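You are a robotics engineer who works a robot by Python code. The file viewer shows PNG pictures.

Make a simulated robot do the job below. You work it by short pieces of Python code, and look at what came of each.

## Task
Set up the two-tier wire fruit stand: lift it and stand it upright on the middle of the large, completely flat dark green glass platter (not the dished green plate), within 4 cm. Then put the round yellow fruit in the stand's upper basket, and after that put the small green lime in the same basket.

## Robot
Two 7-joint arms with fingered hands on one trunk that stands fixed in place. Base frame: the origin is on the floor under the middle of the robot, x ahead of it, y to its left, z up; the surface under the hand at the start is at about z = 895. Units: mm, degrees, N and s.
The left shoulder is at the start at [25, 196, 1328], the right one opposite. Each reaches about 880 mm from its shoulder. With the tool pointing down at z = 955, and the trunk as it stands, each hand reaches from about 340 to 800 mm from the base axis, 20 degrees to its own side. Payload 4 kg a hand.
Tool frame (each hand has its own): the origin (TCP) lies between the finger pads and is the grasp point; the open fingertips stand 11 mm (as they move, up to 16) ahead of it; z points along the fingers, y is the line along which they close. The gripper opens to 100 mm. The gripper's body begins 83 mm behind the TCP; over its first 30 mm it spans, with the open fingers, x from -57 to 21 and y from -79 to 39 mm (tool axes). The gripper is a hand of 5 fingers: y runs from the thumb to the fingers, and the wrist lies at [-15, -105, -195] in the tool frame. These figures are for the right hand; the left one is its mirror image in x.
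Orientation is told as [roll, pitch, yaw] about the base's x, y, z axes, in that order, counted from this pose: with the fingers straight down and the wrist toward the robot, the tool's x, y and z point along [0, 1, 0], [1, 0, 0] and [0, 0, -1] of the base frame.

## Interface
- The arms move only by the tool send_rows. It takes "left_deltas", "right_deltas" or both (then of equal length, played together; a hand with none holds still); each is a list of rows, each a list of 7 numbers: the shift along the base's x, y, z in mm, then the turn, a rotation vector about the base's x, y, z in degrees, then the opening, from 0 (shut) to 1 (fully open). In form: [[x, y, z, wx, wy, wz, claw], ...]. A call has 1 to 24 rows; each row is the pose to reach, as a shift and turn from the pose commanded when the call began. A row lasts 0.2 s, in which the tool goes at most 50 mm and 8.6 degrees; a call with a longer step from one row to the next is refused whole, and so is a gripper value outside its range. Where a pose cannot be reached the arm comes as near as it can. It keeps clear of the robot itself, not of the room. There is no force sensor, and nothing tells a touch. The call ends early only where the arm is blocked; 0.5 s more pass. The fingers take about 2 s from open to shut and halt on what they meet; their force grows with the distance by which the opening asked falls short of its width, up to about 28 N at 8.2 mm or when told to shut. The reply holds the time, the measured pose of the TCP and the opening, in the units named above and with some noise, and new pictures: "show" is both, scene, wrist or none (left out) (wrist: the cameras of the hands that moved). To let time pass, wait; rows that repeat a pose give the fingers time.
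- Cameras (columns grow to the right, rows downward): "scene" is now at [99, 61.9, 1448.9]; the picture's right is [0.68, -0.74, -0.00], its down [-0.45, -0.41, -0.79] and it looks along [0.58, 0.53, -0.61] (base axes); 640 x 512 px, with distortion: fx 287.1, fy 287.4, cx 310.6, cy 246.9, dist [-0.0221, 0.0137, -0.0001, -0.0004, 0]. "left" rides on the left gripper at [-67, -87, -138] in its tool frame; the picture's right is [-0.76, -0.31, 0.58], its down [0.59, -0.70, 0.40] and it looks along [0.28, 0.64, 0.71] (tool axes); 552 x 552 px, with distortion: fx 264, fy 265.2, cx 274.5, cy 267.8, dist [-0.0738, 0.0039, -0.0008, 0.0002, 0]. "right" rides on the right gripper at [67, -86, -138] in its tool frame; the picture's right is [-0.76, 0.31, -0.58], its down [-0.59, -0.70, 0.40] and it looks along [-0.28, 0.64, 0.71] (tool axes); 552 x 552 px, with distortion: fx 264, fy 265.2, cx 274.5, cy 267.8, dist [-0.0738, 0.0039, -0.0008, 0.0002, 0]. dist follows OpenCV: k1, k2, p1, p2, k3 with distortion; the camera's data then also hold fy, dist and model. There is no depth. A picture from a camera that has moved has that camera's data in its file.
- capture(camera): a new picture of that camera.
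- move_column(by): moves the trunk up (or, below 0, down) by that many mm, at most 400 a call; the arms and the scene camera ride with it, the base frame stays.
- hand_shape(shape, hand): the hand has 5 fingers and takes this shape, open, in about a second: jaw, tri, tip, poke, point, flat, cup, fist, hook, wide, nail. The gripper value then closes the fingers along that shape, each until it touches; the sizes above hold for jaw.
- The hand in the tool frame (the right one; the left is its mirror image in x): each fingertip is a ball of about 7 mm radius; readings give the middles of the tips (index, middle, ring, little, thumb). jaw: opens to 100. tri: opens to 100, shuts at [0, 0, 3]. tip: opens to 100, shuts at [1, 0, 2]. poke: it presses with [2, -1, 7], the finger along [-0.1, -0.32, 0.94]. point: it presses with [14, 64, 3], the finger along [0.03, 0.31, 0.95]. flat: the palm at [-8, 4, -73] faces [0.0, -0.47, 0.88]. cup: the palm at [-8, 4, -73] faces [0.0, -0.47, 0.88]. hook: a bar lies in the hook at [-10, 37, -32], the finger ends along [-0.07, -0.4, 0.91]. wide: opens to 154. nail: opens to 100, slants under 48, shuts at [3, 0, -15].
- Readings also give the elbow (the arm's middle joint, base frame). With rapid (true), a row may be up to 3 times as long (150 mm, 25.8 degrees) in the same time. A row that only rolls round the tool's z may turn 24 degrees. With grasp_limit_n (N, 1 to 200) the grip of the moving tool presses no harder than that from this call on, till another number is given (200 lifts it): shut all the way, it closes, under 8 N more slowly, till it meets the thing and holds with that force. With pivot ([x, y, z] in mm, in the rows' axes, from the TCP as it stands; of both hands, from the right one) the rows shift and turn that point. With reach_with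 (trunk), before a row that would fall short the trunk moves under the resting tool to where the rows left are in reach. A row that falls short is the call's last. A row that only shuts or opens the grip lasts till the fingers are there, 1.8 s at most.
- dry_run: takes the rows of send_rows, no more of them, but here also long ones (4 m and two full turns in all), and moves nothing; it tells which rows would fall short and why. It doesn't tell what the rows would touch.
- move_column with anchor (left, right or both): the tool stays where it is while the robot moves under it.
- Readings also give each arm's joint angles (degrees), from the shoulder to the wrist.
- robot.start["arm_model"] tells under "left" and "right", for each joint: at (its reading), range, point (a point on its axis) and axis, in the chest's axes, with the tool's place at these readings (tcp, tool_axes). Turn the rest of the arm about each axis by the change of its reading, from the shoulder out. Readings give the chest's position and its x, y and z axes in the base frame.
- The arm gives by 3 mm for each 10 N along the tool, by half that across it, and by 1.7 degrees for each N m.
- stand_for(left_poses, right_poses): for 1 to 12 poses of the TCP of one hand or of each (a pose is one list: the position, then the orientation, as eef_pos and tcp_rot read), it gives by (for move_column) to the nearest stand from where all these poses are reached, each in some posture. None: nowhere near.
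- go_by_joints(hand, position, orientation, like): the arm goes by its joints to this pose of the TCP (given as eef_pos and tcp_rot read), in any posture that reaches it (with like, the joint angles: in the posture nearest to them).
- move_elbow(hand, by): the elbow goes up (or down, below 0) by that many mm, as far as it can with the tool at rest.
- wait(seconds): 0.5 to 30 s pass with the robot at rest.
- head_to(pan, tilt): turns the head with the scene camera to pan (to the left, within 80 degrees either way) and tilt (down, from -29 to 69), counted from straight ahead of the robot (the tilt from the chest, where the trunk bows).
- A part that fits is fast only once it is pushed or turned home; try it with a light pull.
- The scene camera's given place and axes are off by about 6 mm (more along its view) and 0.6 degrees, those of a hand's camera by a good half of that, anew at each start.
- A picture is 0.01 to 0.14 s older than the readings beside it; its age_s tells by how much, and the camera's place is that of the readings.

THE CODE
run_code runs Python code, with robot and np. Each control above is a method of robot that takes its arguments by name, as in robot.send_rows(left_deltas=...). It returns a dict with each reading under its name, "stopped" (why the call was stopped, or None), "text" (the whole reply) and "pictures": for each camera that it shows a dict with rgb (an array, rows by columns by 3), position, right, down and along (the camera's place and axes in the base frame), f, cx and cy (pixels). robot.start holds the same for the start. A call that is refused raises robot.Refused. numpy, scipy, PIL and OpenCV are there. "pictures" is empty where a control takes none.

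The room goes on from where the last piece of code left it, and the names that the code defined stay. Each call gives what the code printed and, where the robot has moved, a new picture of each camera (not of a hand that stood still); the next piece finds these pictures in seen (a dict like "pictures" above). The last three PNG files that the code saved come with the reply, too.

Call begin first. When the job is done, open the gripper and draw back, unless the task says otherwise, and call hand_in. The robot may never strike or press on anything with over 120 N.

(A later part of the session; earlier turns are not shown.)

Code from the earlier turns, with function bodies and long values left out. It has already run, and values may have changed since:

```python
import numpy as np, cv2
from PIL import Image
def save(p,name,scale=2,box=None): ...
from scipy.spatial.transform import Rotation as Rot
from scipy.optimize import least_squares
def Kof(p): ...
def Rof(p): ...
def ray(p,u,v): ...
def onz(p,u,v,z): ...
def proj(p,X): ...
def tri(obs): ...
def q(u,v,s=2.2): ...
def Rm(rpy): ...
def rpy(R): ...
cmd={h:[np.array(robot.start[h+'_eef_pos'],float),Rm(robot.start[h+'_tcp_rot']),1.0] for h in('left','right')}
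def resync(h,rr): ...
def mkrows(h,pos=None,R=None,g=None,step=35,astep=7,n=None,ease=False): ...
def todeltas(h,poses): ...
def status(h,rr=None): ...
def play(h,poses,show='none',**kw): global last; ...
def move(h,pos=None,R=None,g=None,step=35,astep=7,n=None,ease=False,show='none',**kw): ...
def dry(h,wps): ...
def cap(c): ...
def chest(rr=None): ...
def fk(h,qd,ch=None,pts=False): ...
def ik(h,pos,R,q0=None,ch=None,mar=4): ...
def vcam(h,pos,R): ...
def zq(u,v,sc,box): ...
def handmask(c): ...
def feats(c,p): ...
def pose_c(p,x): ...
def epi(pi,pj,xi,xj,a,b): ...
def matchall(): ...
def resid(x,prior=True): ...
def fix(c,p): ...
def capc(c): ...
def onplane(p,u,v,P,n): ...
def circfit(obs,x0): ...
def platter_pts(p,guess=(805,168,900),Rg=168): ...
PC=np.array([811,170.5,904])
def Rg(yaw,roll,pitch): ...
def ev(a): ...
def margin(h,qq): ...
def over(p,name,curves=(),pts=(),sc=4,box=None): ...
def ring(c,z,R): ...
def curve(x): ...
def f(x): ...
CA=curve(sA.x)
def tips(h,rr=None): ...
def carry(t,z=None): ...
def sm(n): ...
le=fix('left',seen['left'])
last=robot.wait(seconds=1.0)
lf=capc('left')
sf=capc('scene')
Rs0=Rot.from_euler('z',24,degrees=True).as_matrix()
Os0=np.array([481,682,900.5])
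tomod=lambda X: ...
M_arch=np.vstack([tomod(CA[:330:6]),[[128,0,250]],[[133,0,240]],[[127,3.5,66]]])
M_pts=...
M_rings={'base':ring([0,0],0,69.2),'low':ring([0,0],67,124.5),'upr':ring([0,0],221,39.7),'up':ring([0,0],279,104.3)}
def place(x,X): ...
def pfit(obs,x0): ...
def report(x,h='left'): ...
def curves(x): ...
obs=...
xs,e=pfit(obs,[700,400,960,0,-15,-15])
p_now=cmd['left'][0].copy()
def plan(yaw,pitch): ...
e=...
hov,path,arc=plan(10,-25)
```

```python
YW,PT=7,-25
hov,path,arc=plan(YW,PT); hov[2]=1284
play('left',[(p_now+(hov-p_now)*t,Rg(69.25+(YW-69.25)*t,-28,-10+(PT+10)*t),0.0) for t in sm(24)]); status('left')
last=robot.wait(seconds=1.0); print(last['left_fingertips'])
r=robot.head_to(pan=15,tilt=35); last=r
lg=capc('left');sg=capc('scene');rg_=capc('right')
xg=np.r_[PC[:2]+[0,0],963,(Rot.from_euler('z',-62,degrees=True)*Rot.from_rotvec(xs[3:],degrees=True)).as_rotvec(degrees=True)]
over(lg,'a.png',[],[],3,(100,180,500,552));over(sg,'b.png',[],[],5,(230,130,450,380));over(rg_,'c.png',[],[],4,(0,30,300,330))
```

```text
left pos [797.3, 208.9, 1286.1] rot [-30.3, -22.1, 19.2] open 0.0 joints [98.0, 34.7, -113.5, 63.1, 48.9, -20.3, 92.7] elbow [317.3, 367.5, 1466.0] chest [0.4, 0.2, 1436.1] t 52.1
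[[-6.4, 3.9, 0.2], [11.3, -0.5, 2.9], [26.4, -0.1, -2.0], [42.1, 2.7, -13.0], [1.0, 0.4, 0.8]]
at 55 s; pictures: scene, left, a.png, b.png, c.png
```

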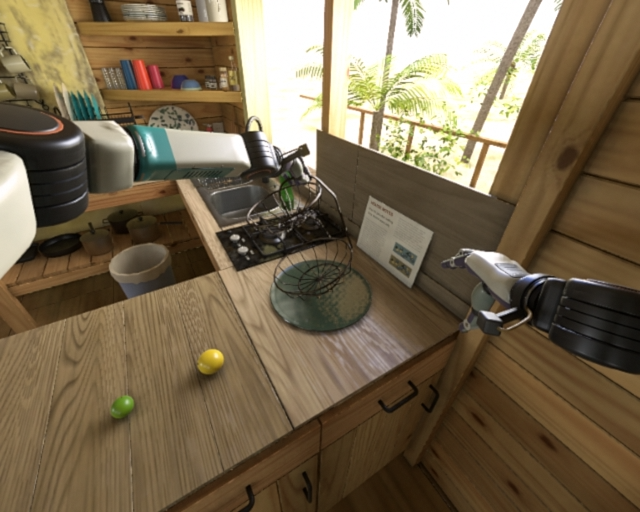

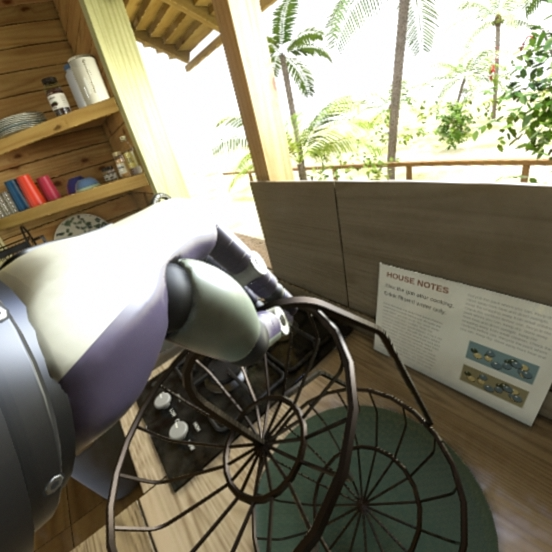

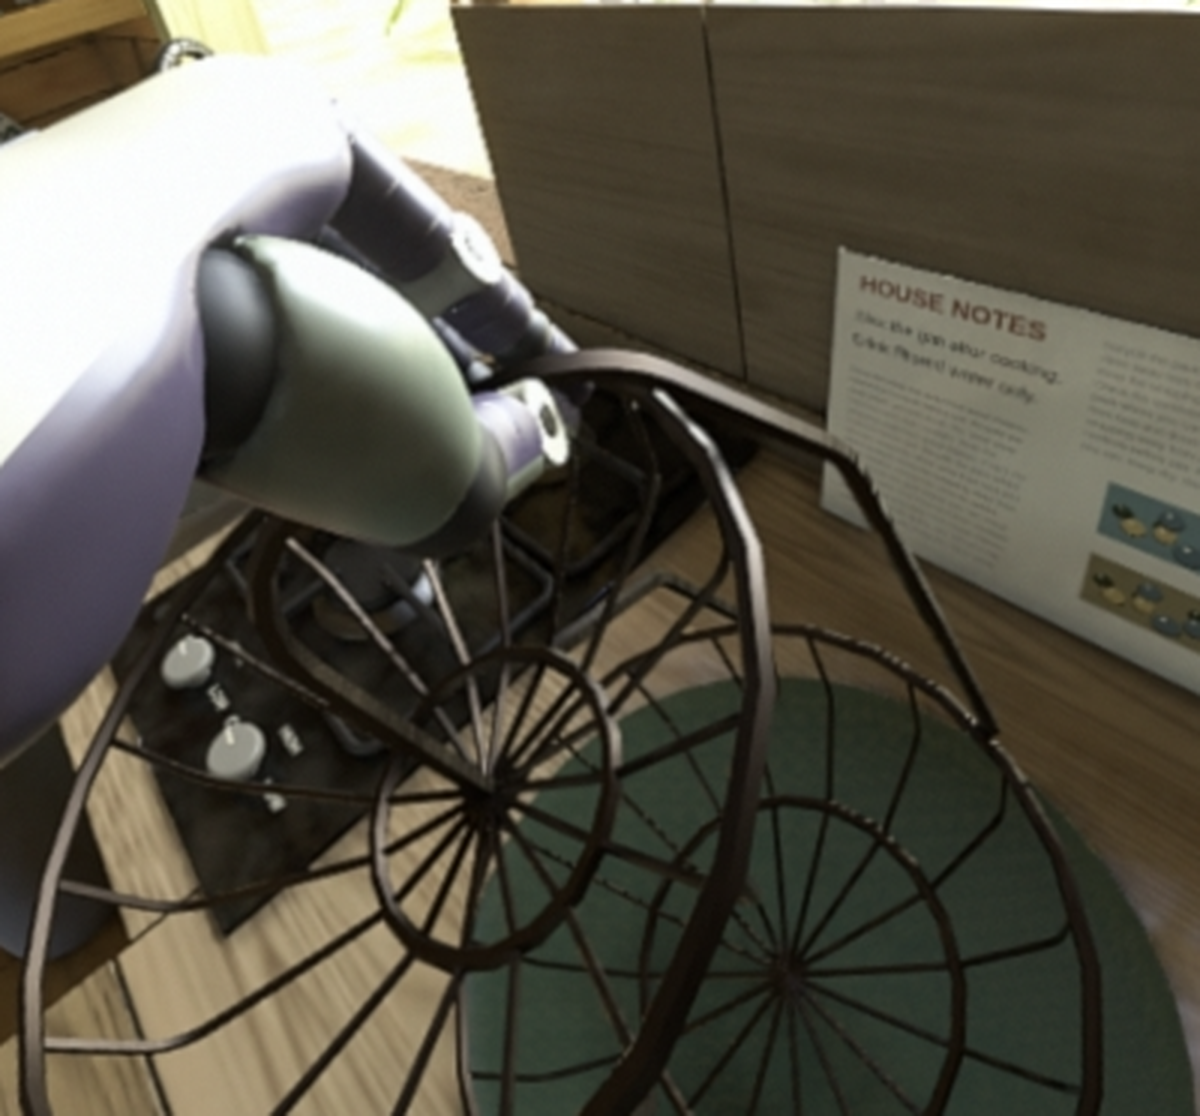

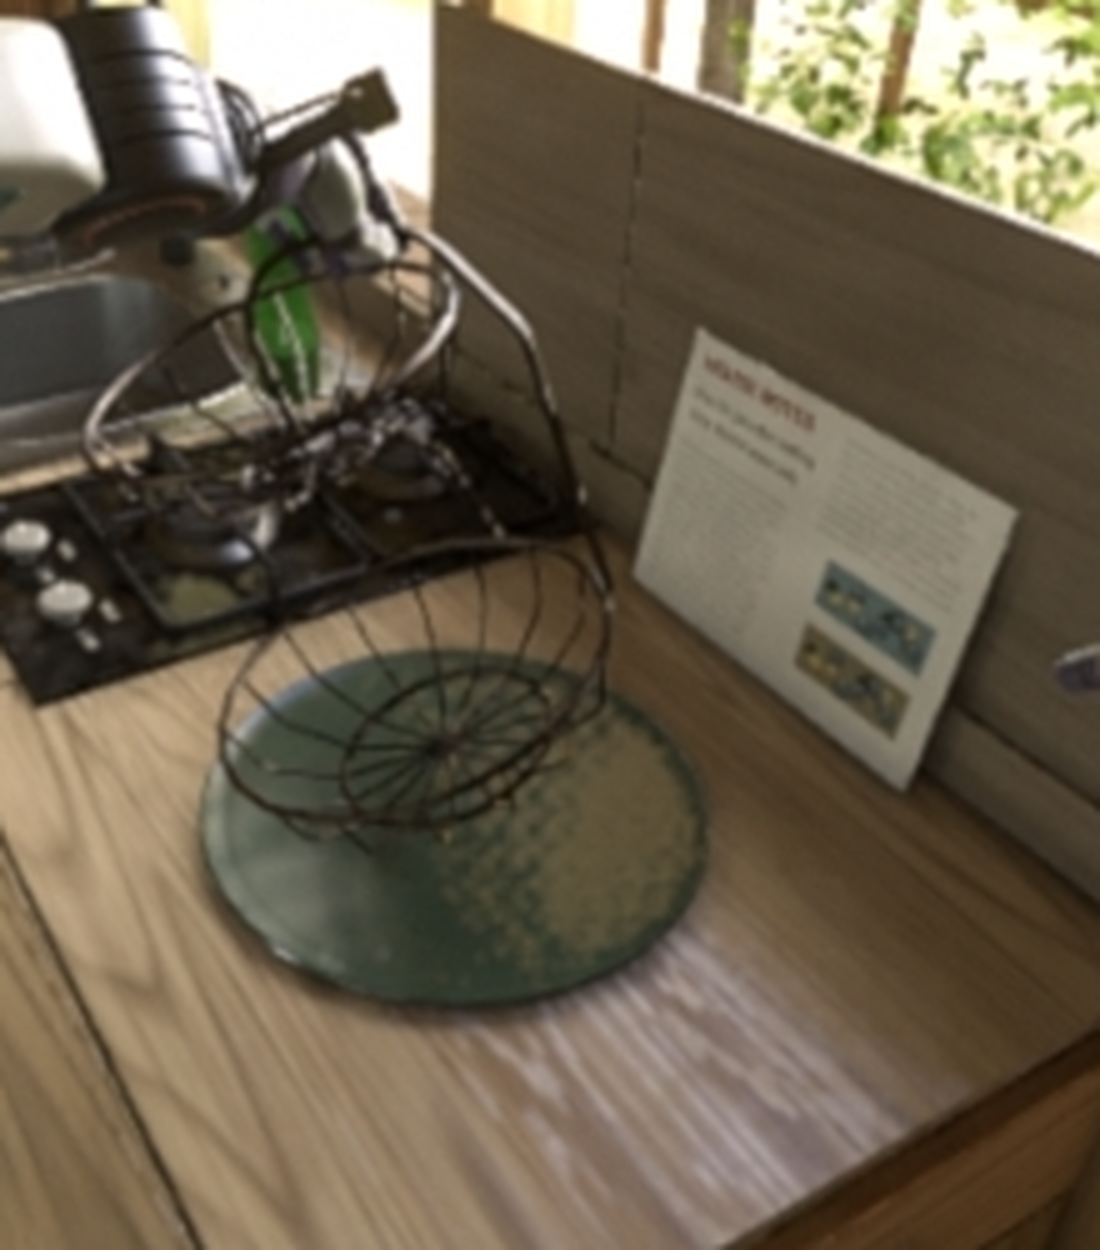

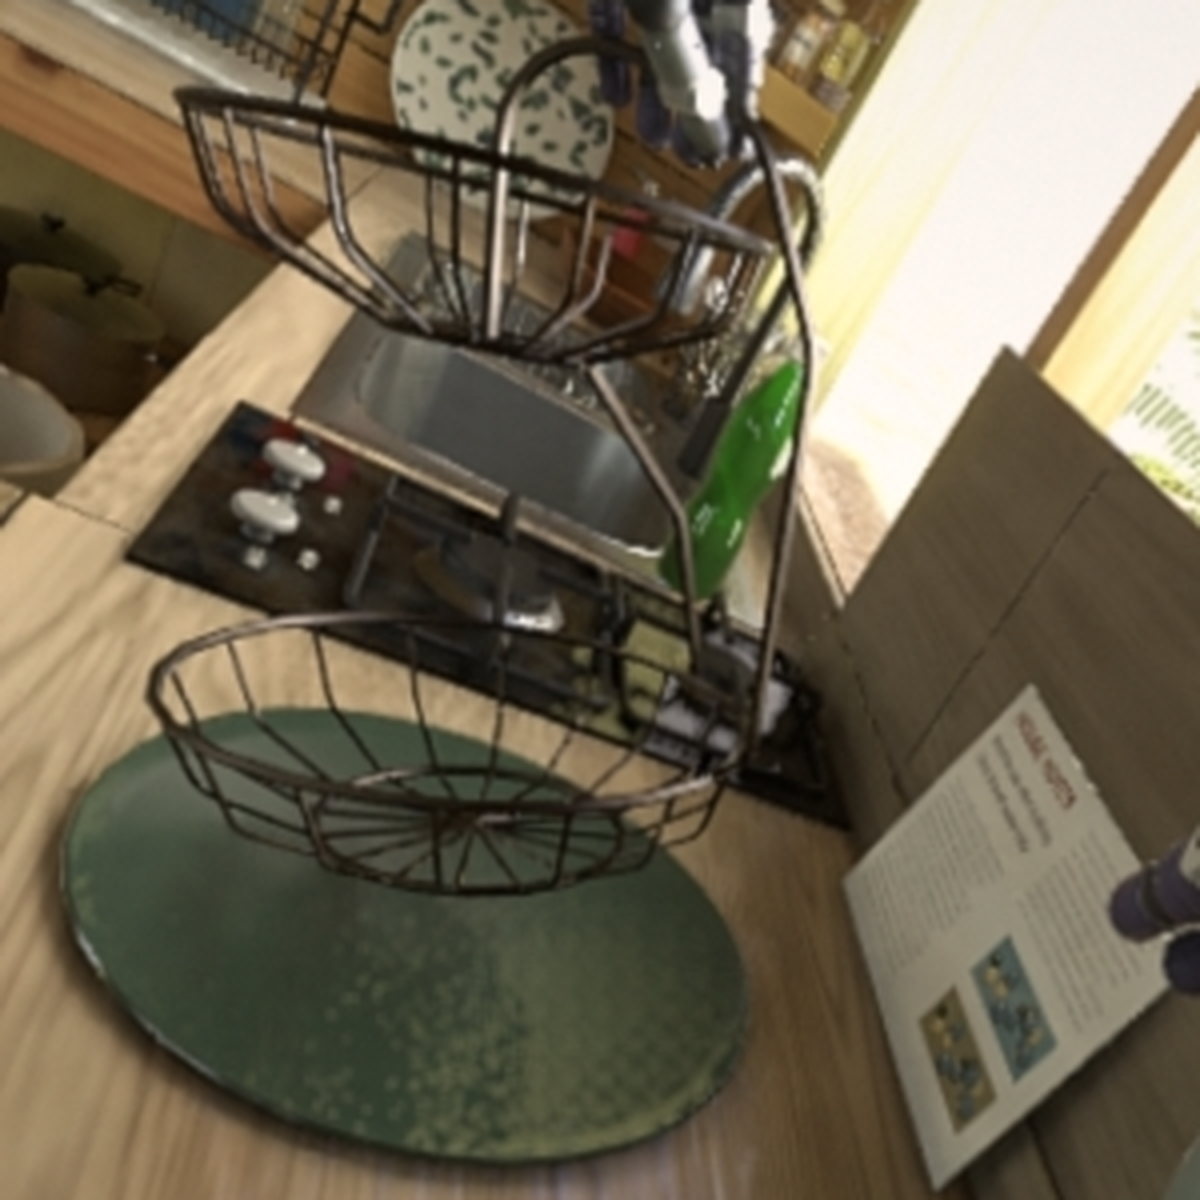

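```python
obs=[(lg,3,(100,180),{'lh':(787,973),'uh':(483,805),'rb':(993,733),'base':[(958,980),(800,803),(648,950)],'low':[(1090,970),(810,632),(1050,840)],'up':[(33,980),(105,740),(755,650),(690,990)],'upr':[(378,850),(470,962),(612,750),(530,655)],'arch':[(265,590),(300,670),(400,735),(600,362),(845,455)]}),
(sg,5,(230,130),{'lh':(447,743),'base':[(345,780),(470,672),(550,725)],'low':[(222,740),(380,825),(520,542)],'up':[(90,435),(455,300)],'arch':[(525,335),(470,275)]}),
(rg_,4,(0,30),{'lh':(463,820),'base':[(480,890),(320,835),(620,835)],'low':[(153,690),(400,618),(530,808)],'up':[(180,100),(775,250)],'arch':[(503,110),(497,250),(580,45),(807,350),(765,700)]})]
xs,e=pfit(obs,xg);print(e);report(xs)
Rs=Rot.from_rotvec(xs[3:],degrees=True)
B=place(xs,M_rings['base']);piv=B[np.argmin(B[:,2])];d=(xs[:3]-piv)*[1,1,0];d/=np.linalg.norm(d)
print('centre when righted',piv+69.2*d,'target',PC)
over(rg_,'c.png',curves(xs)+[ring(PC,903,167)],[PC],4,(0,30,300,330))
```

```text
1.2878544139451946
base [797.5 171.6 963.6] tilt 21.2 lean az 105.0 arch az -68.6 lowest [777.4 232.9 938.6] TCP in stand [ 82.6   2.  313.7]
centre when righted [798.9 167.2 938.6] target [811.  170.5 904. ]
at 55 s; pictures: c.png
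```

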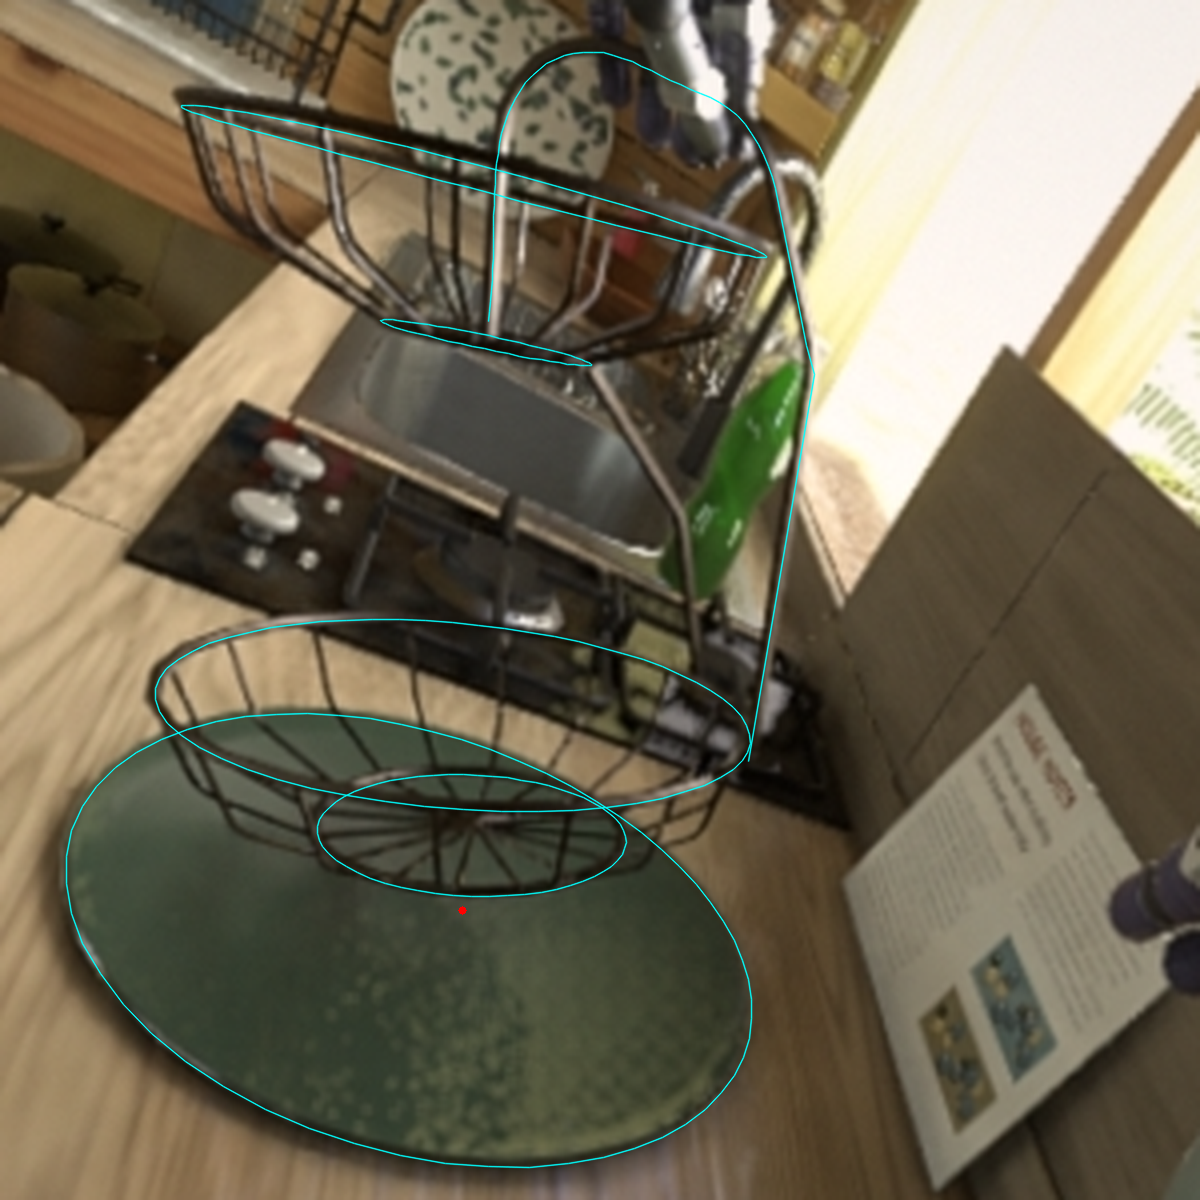

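```python
shift=np.array([9,3,0.]); 
Pm=np.array(last['left_eef_pos']); Pc=cmd['left'][0].copy(); Rc=cmd['left'][1].copy()
zax=Rs.apply([0,0,1]); w=np.cross(zax,[0,0,1]); w/=np.linalg.norm(w); TILT=np.degrees(np.arccos(zax[2]))
dz=907.5-piv[2]; PIV=piv+shift+[0,0,dz]; V=Pc-piv
def arcpose(a): return PIV+Rot.from_rotvec(w*a,degrees=True).apply(V), Rot.from_rotvec(w*a*0.6,degrees=True).as_matrix()@Rc
print([arcpose(a)[0] for a in(0,7,14,TILT)])
d=dry('left',[arcpose(a) for a in(0,7,14,TILT)])
if 'every row is in reach' in d['text']:
    move('left',Pc+shift+[0,0,-18],n=6,ease=True)
    move('left',arcpose(0)[0],n=6)
    play('left',[(*arcpose(6*t),0.0) for t in sm(10)]);status('left');print(last['left_fingertips'])
    def xarc(a):
        Q=Rot.from_rotvec(w*a,degrees=True); return np.r_[PIV+Q.apply(xs[:3]-piv),(Q*Rs).as_rotvec(degrees=True)]
    rh=capc('right');lh_=capc('left')
    over(rh,'c.png',curves(xarc(6))+[ring(PC,903,167)],[PC],4,(0,30,300,330));over(lh_,'a.png',curves(xarc(6)),[],3,(100,180,500,552))
```

```text
[array([ 806.3,  213.2, 1252.9]), array([ 817.2,  172.8, 1247. ]), array([ 827.8,  133.3, 1236.1]), array([ 838.2,   94.6, 1219.8])]
every row is in reach
left fingertips at the last pose, as now bent (base frame): [[843.0, 89.0, 1223.0], [837.0, 105.0, 1214.0], [834.0, 120.0, 1215.0], [830.0, 138.0, 1222.0], [839.0, 96.0, 1219.0]]
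left pos [806.7, 213.9, 1266.0] rot [-30.3, -22.0, 19.4] open 0.0 joints [95.4, 33.0, -113.2, 58.8, 49.5, -17.8, 91.5] elbow [326.3, 360.4, 1450.1] chest [2.3, -0.7, 1434.8] t 56.3
left pos [806.5, 213.5, 1252.4] rot [-30.3, -22.0, 19.5] open 0.0 joints [93.3, 33.0, -111.4, 58.3, 46.5, -17.8, 92.9] elbow [321.1, 360.9, 1439.6] chest [2.7, -0.5, 1434.8] t 58.1
left pos [815.8, 177.3, 1250.4] rot [-26.7, -22.1, 17.8] open 0.0 joints [94.7, 26.7, -115.5, 54.6, 48.6, -19.9, 93.3] elbow [341.1, 328.4, 1448.1] chest [2.1, -0.7, 1434.6] t 60.6
[[-6.4, 3.9, 0.2], [11.3, -0.5, 2.9], [26.4, -0.1, -2.0], [42.1, 2.7, -13.0], [1.0, 0.4, 0.8]]
at 61 s; pictures: scene, left, c.png, a.png
```

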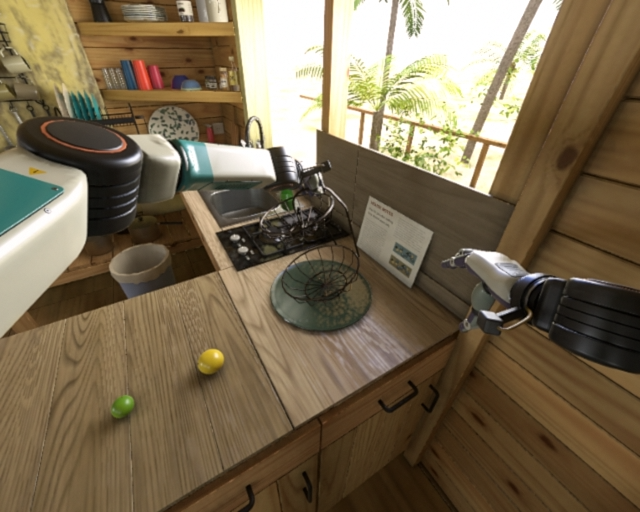

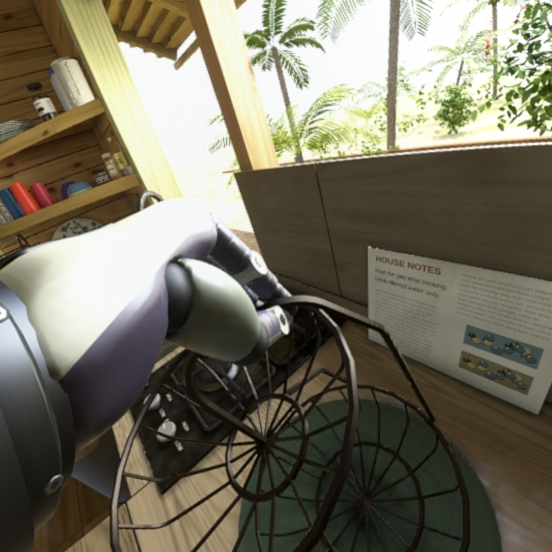

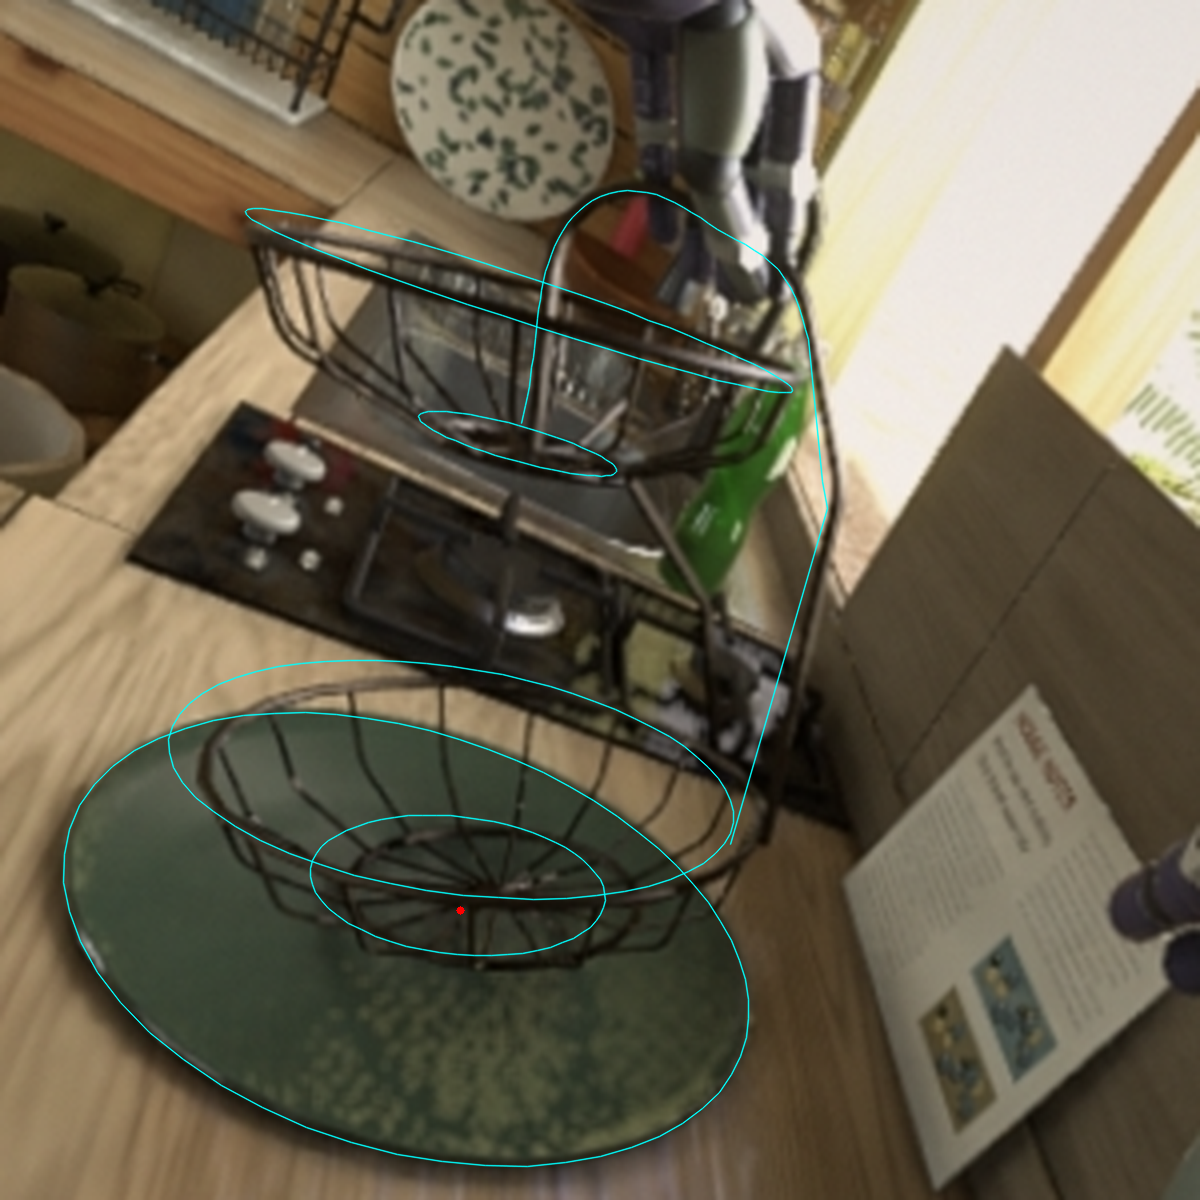

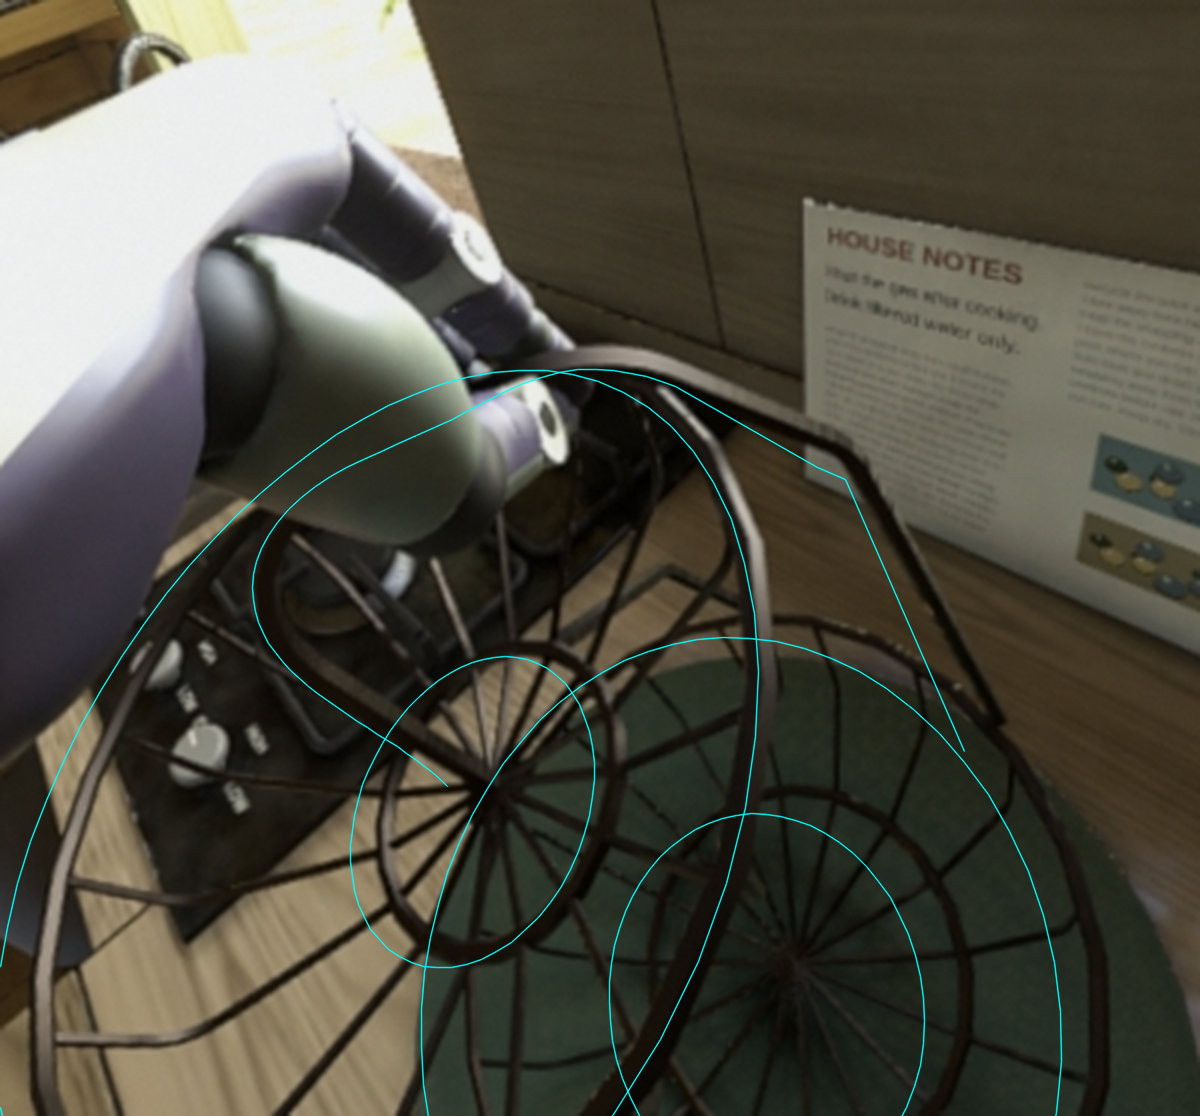

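```python
sh=capc('scene')
obs=[(lh_,3,(100,180),{'lh':(795,960),'uh':(490,797),'rb':(1000,720),'base':[(965,980),(800,792),(655,950)],'low':[(1097,970),(810,620),(1050,815)],'up':[(42,980),(115,740),(758,650),(690,1000)],'upr':[(387,850),(475,955),(618,750),(530,647)],'arch':[(270,590),(305,662),(400,727),(600,358),(845,445)]}),
(rh,4,(0,30),{'lh':(492,893),'base':[(500,967),(480,830)],'low':[(205,775),(440,682),(550,907),(300,855)],'up':[(252,232),(800,380)],'arch':[(556,260),(545,400),(837,490),(785,750)]})]
xs2,e=pfit(obs,xarc(4));print(e);report(xs2)
over(rh,'c.png',curves(xs2)+[ring(PC,903,167)],[PC],6,(10,170,210,330));over(sh,'b.png',curves(xs2)+[ring(PC,903,167)],[],6,(250,160,400,340));over(rh,'a.png',[],[PC],6,(10,170,210,330))
```

```text
1.284295245328935
base [814.4 153.8 927.9] tilt 18.5 lean az 106.0 arch az -69.0 lowest [794.4 216.3 906. ] TCP in stand [ 81.6   0.8 312.9]
at 61 s; pictures: c.png, b.png, a.png
```

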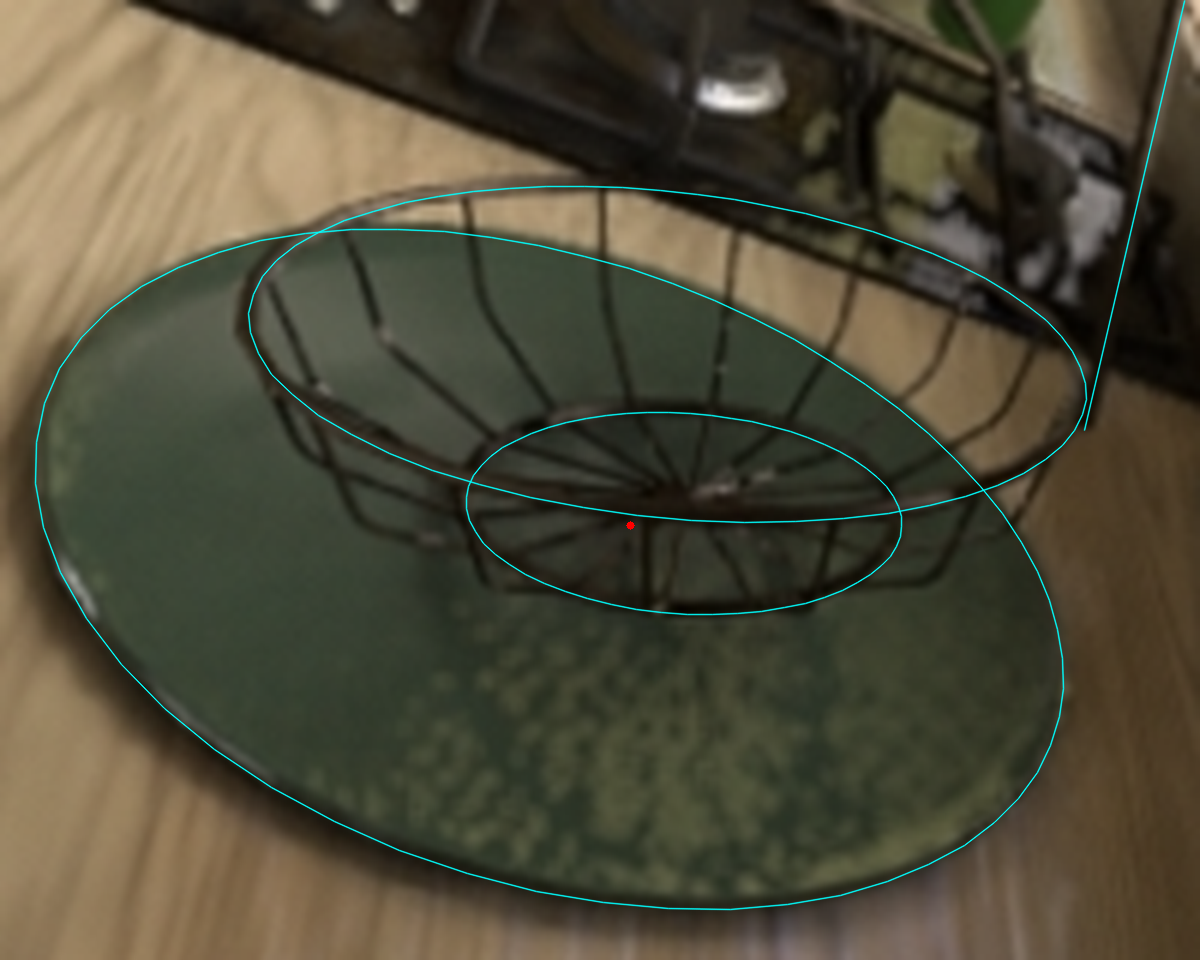

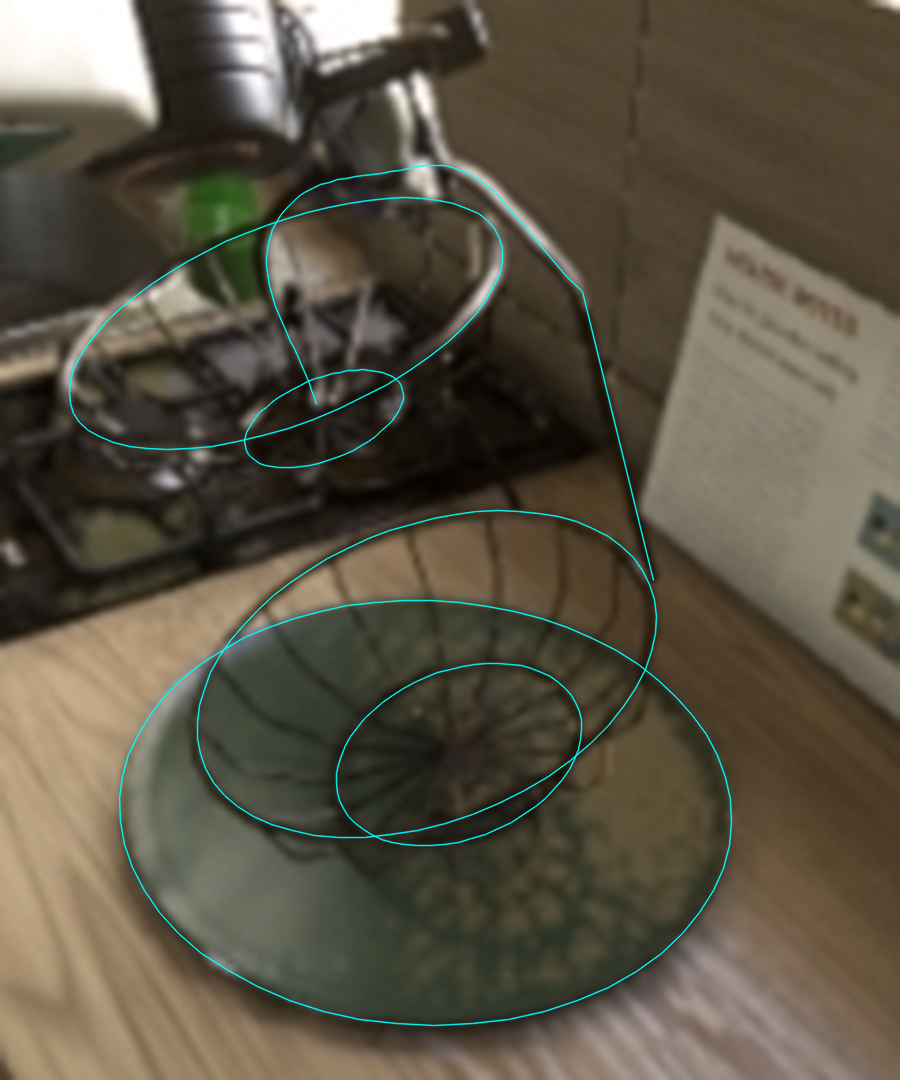

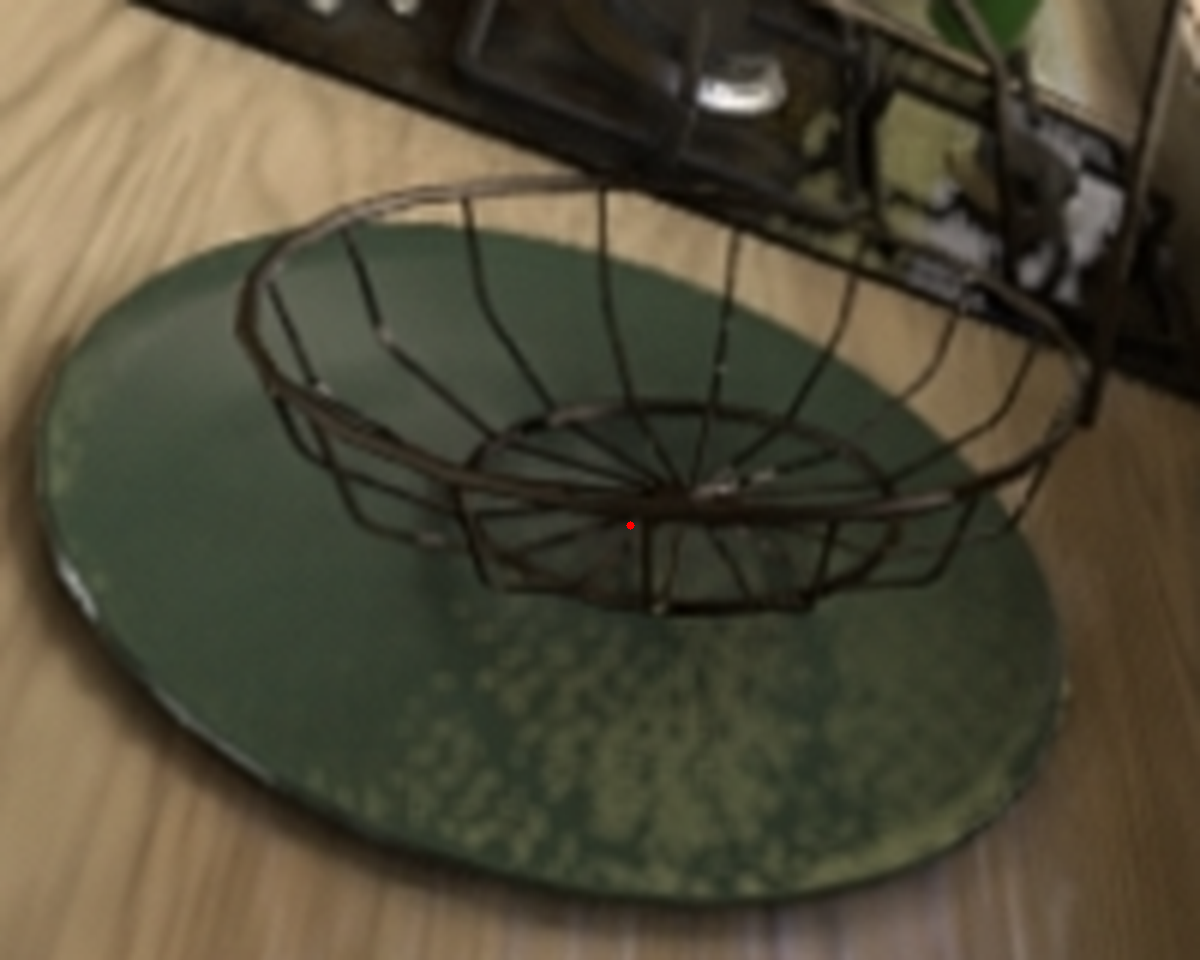

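```python
xs=xs2;Rs=Rot.from_rotvec(xs[3:],degrees=True)
zax=Rs.apply([0,0,1]); w=np.cross(zax,[0,0,1]); w/=np.linalg.norm(w); TILT=np.degrees(np.arccos(zax[2]))
u=np.cross(w,[0,0,1]); piv=xs[:3]-69.2*Rot.from_rotvec(-w*TILT,degrees=True).apply(u)
PIV=np.r_[(np.array([807,174,0])-69.2*u)[:2],903.5]
Pc=cmd['left'][0].copy(); Rc=cmd['left'][1].copy(); V=Pc-piv
def arcpose(a): return PIV+Rot.from_rotvec(w*a,degrees=True).apply(V), Rot.from_rotvec(w*a,degrees=True).as_matrix()@Rc
print(piv,PIV,[arcpose(a)[0] for a in(0,7,14,TILT)])
d=dry('left',[arcpose(a) for a in(0,7,14,TILT)])
if 'every row is in reach' in d['text']:
    move('left',Pc+[0,0,5],n=2)
    move('left',arcpose(0)[0]+[0,0,7.5],n=8,ease=True)
    move('left',arcpose(0)[0],n=4)
    play('left',[(*arcpose(9*t),0.0) for t in sm(12)]);status('left');print(last['left_fingertips'])
    rh=capc('right');lh_=capc('left')
    over(rh,'c.png',curves(xarc(9))+[ring(PC,903,167)],[PC],4,(0,30,300,330));over(lh_,'a.png',curves(xarc(9)),[],3,(100,180,500,552))
```

```text
[796.5 216.9 906. ] [788.2 240.6 903.5] [array([ 807.3,  202.2, 1245.7]), array([ 818.5,  162.3, 1238. ]), array([ 829.5,  123.7, 1225.3]), array([ 836.2,   99.8, 1214.6])]
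every row is in reach
left fingertips at the last pose, as now bent (base frame): [[841.0, 94.0, 1217.0], [835.0, 111.0, 1211.0], [832.0, 126.0, 1214.0], [828.0, 142.0, 1224.0], [836.0, 101.0, 1214.0]]
left pos [815.5, 178.5, 1254.4] rot [-26.8, -22.0, 17.9] open 0.0 joints [95.2, 26.8, -115.6, 54.8, 49.6, -20.0, 92.5] elbow [343.6, 326.7, 1448.7] chest [2.2, -0.6, 1434.3] t 61.4
left pos [806.8, 202.2, 1254.7] rot [-26.7, -22.1, 17.8] open 0.0 joints [95.6, 30.5, -115.1, 57.9, 48.6, -19.6, 91.9] elbow [326.9, 345.3, 1450.0] chest [2.3, -0.4, 1434.3] t 63.1
left pos [806.7, 200.7, 1249.1] rot [-26.7, -22.1, 17.7] open 0.0 joints [94.8, 30.6, -114.5, 57.8, 47.5, -19.6, 92.4] elbow [331.5, 347.6, 1444.5] chest [2.0, -0.9, 1434.3] t 64.4
left pos [819.4, 151.6, 1238.8] rot [-17.0, -21.9, 14.4] open 0.0 joints [94.5, 19.8, -116.9, 49.3, 54.1, -25.8, 83.7] elbow [352.8, 286.7, 1447.0] chest [0.1, 0.4, 1433.7] t 67.3
[[-6.8, 3.6, 1.1], [11.3, -0.5, 2.9], [26.4, -0.1, -2.0], [42.1, 2.7, -13.0], [1.1, 0.7, 0.9]]
at 67 s; pictures: scene, left, c.png, a.png
```

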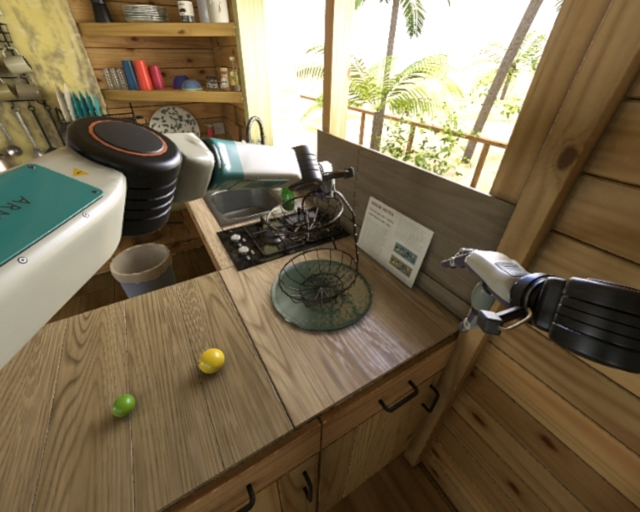

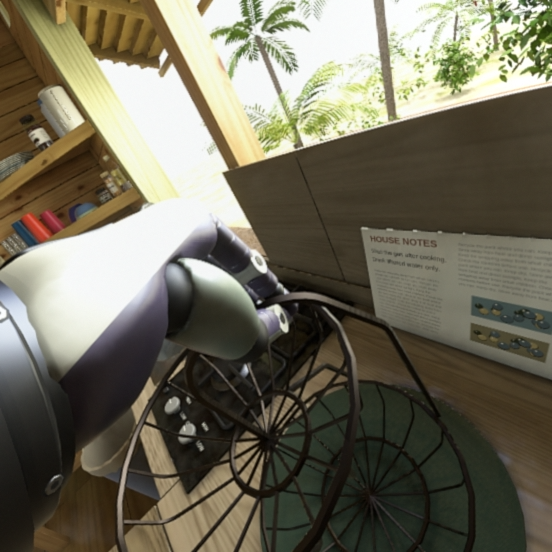

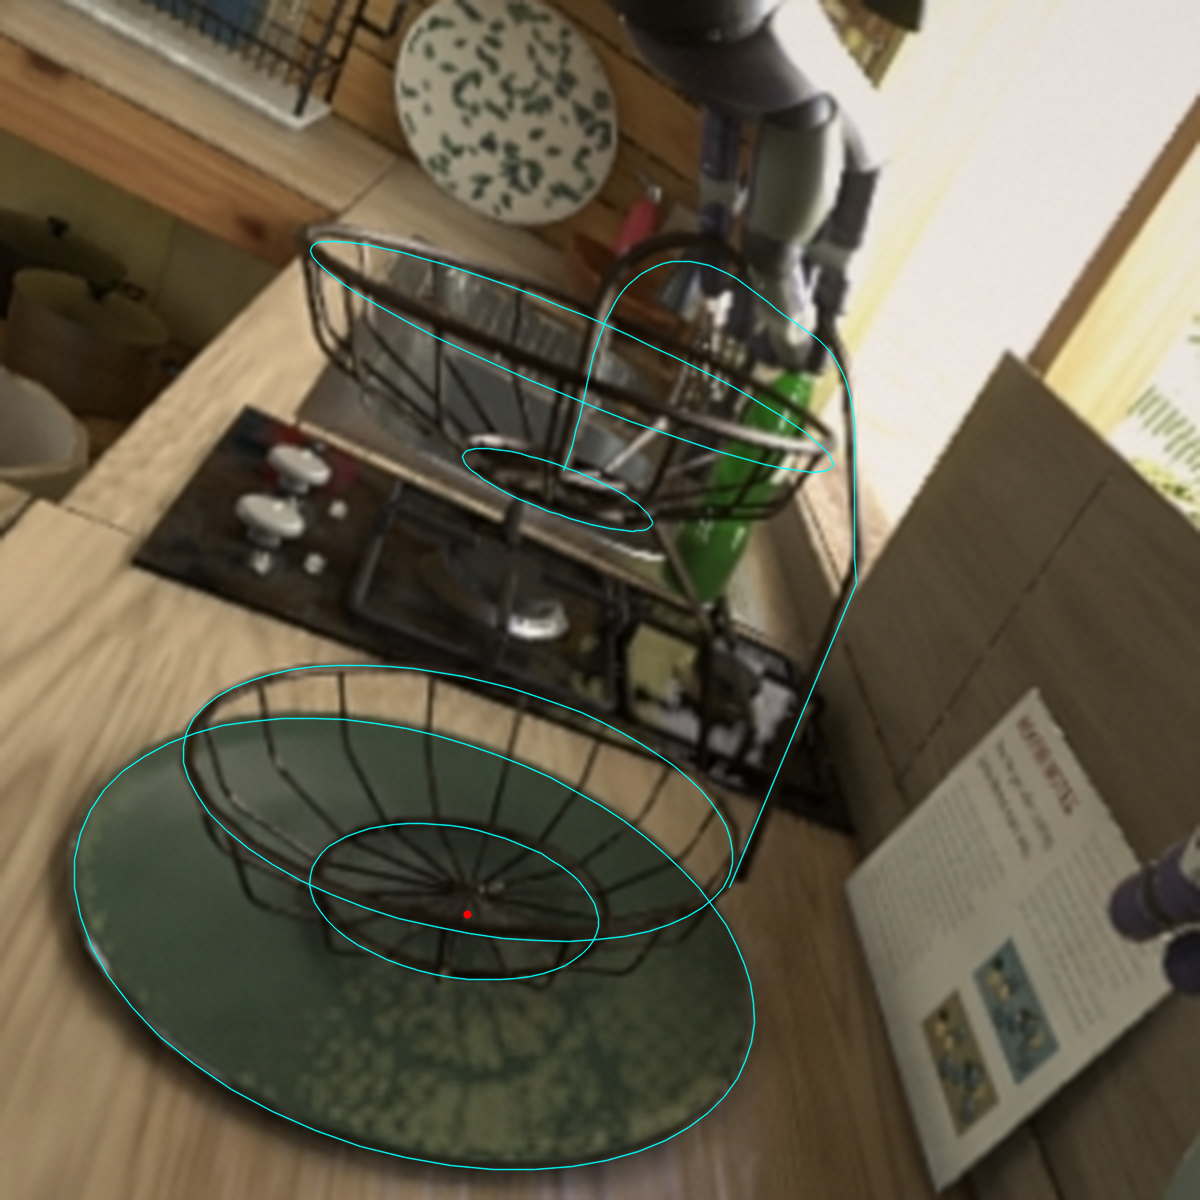

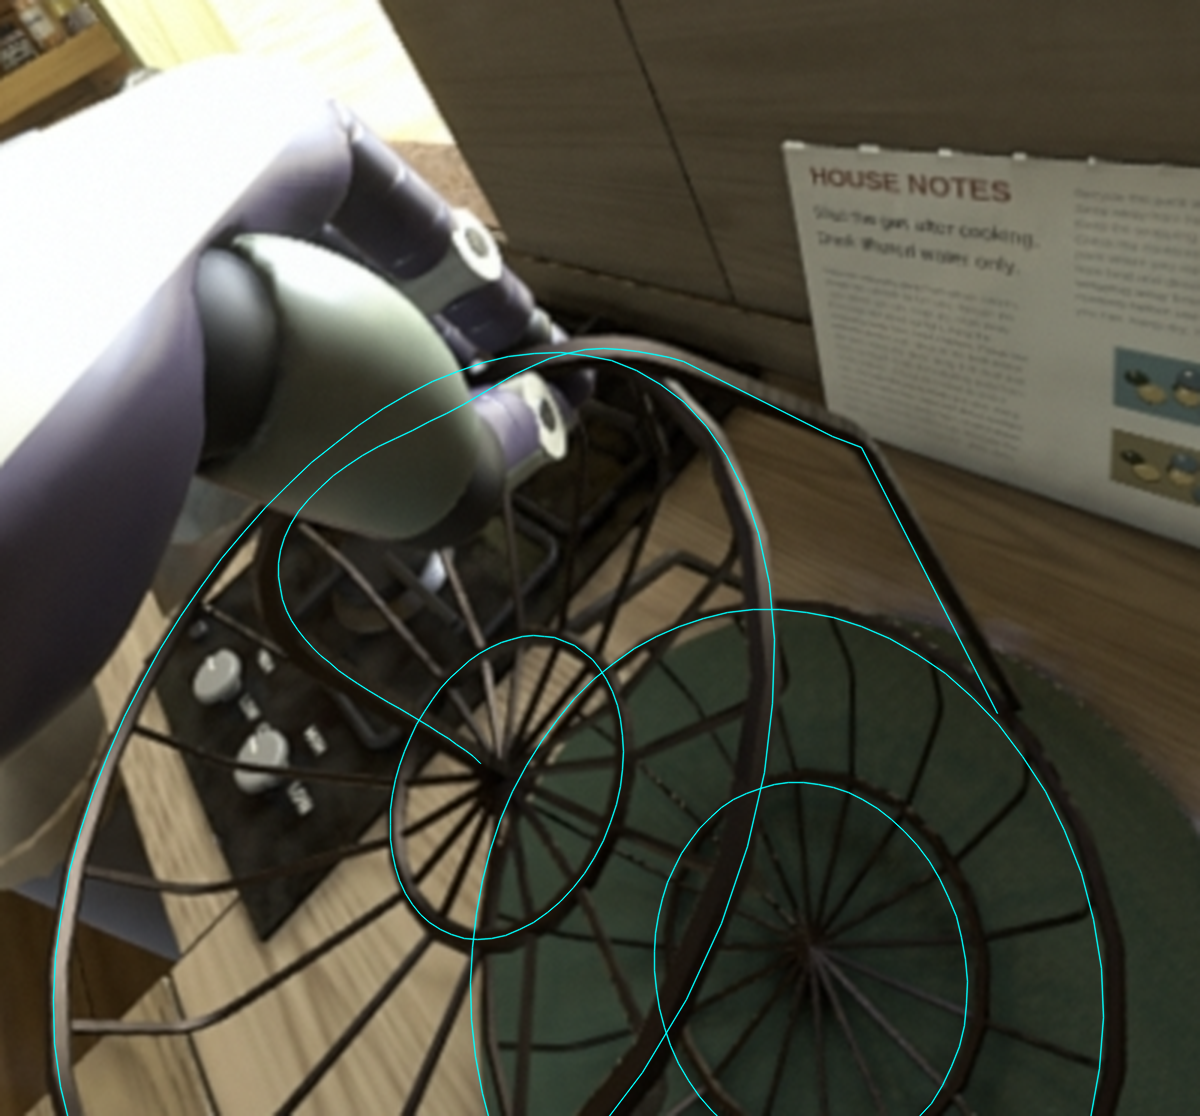

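```python
poses=[]
for t in sm(12):
    p,R=arcpose(9+(TILT+0.7-9)*t); poses.append((p+[0,0,1.5*t],R,0.0))
play('left',poses);last=robot.wait(seconds=0.5);status('left');print(cmd['left'][0],last['left_fingertips'])
ri=capc('right');li=capc('left');si=capc('scene')
over(ri,'c.png',[],[PC],4,(0,30,300,330));over(li,'a.png',[],[],3,(100,180,500,552));over(si,'b.png',curves(xarc(TILT))+[ring(PC,903,167)],[],6,(250,160,400,340))
```

```text
left pos [835.7, 95.5, 1214.9] rot [-5.9, -21.4, 10.0] open 0.0 joints [89.4, 4.2, -115.8, 29.0, 63.4, -30.8, 65.9] elbow [363.1, 196.2, 1417.2] chest [1.8, 1.6, 1433.3] t 70.6
[ 837.2   96.1 1214.3] [[-6.3, 4.4, 1.0], [11.3, -0.5, 2.9], [26.4, -0.1, -2.0], [42.1, 2.7, -13.0], [1.1, 0.7, 0.9]]
at 71 s; pictures: scene, left, c.png, a.png, b.png
```

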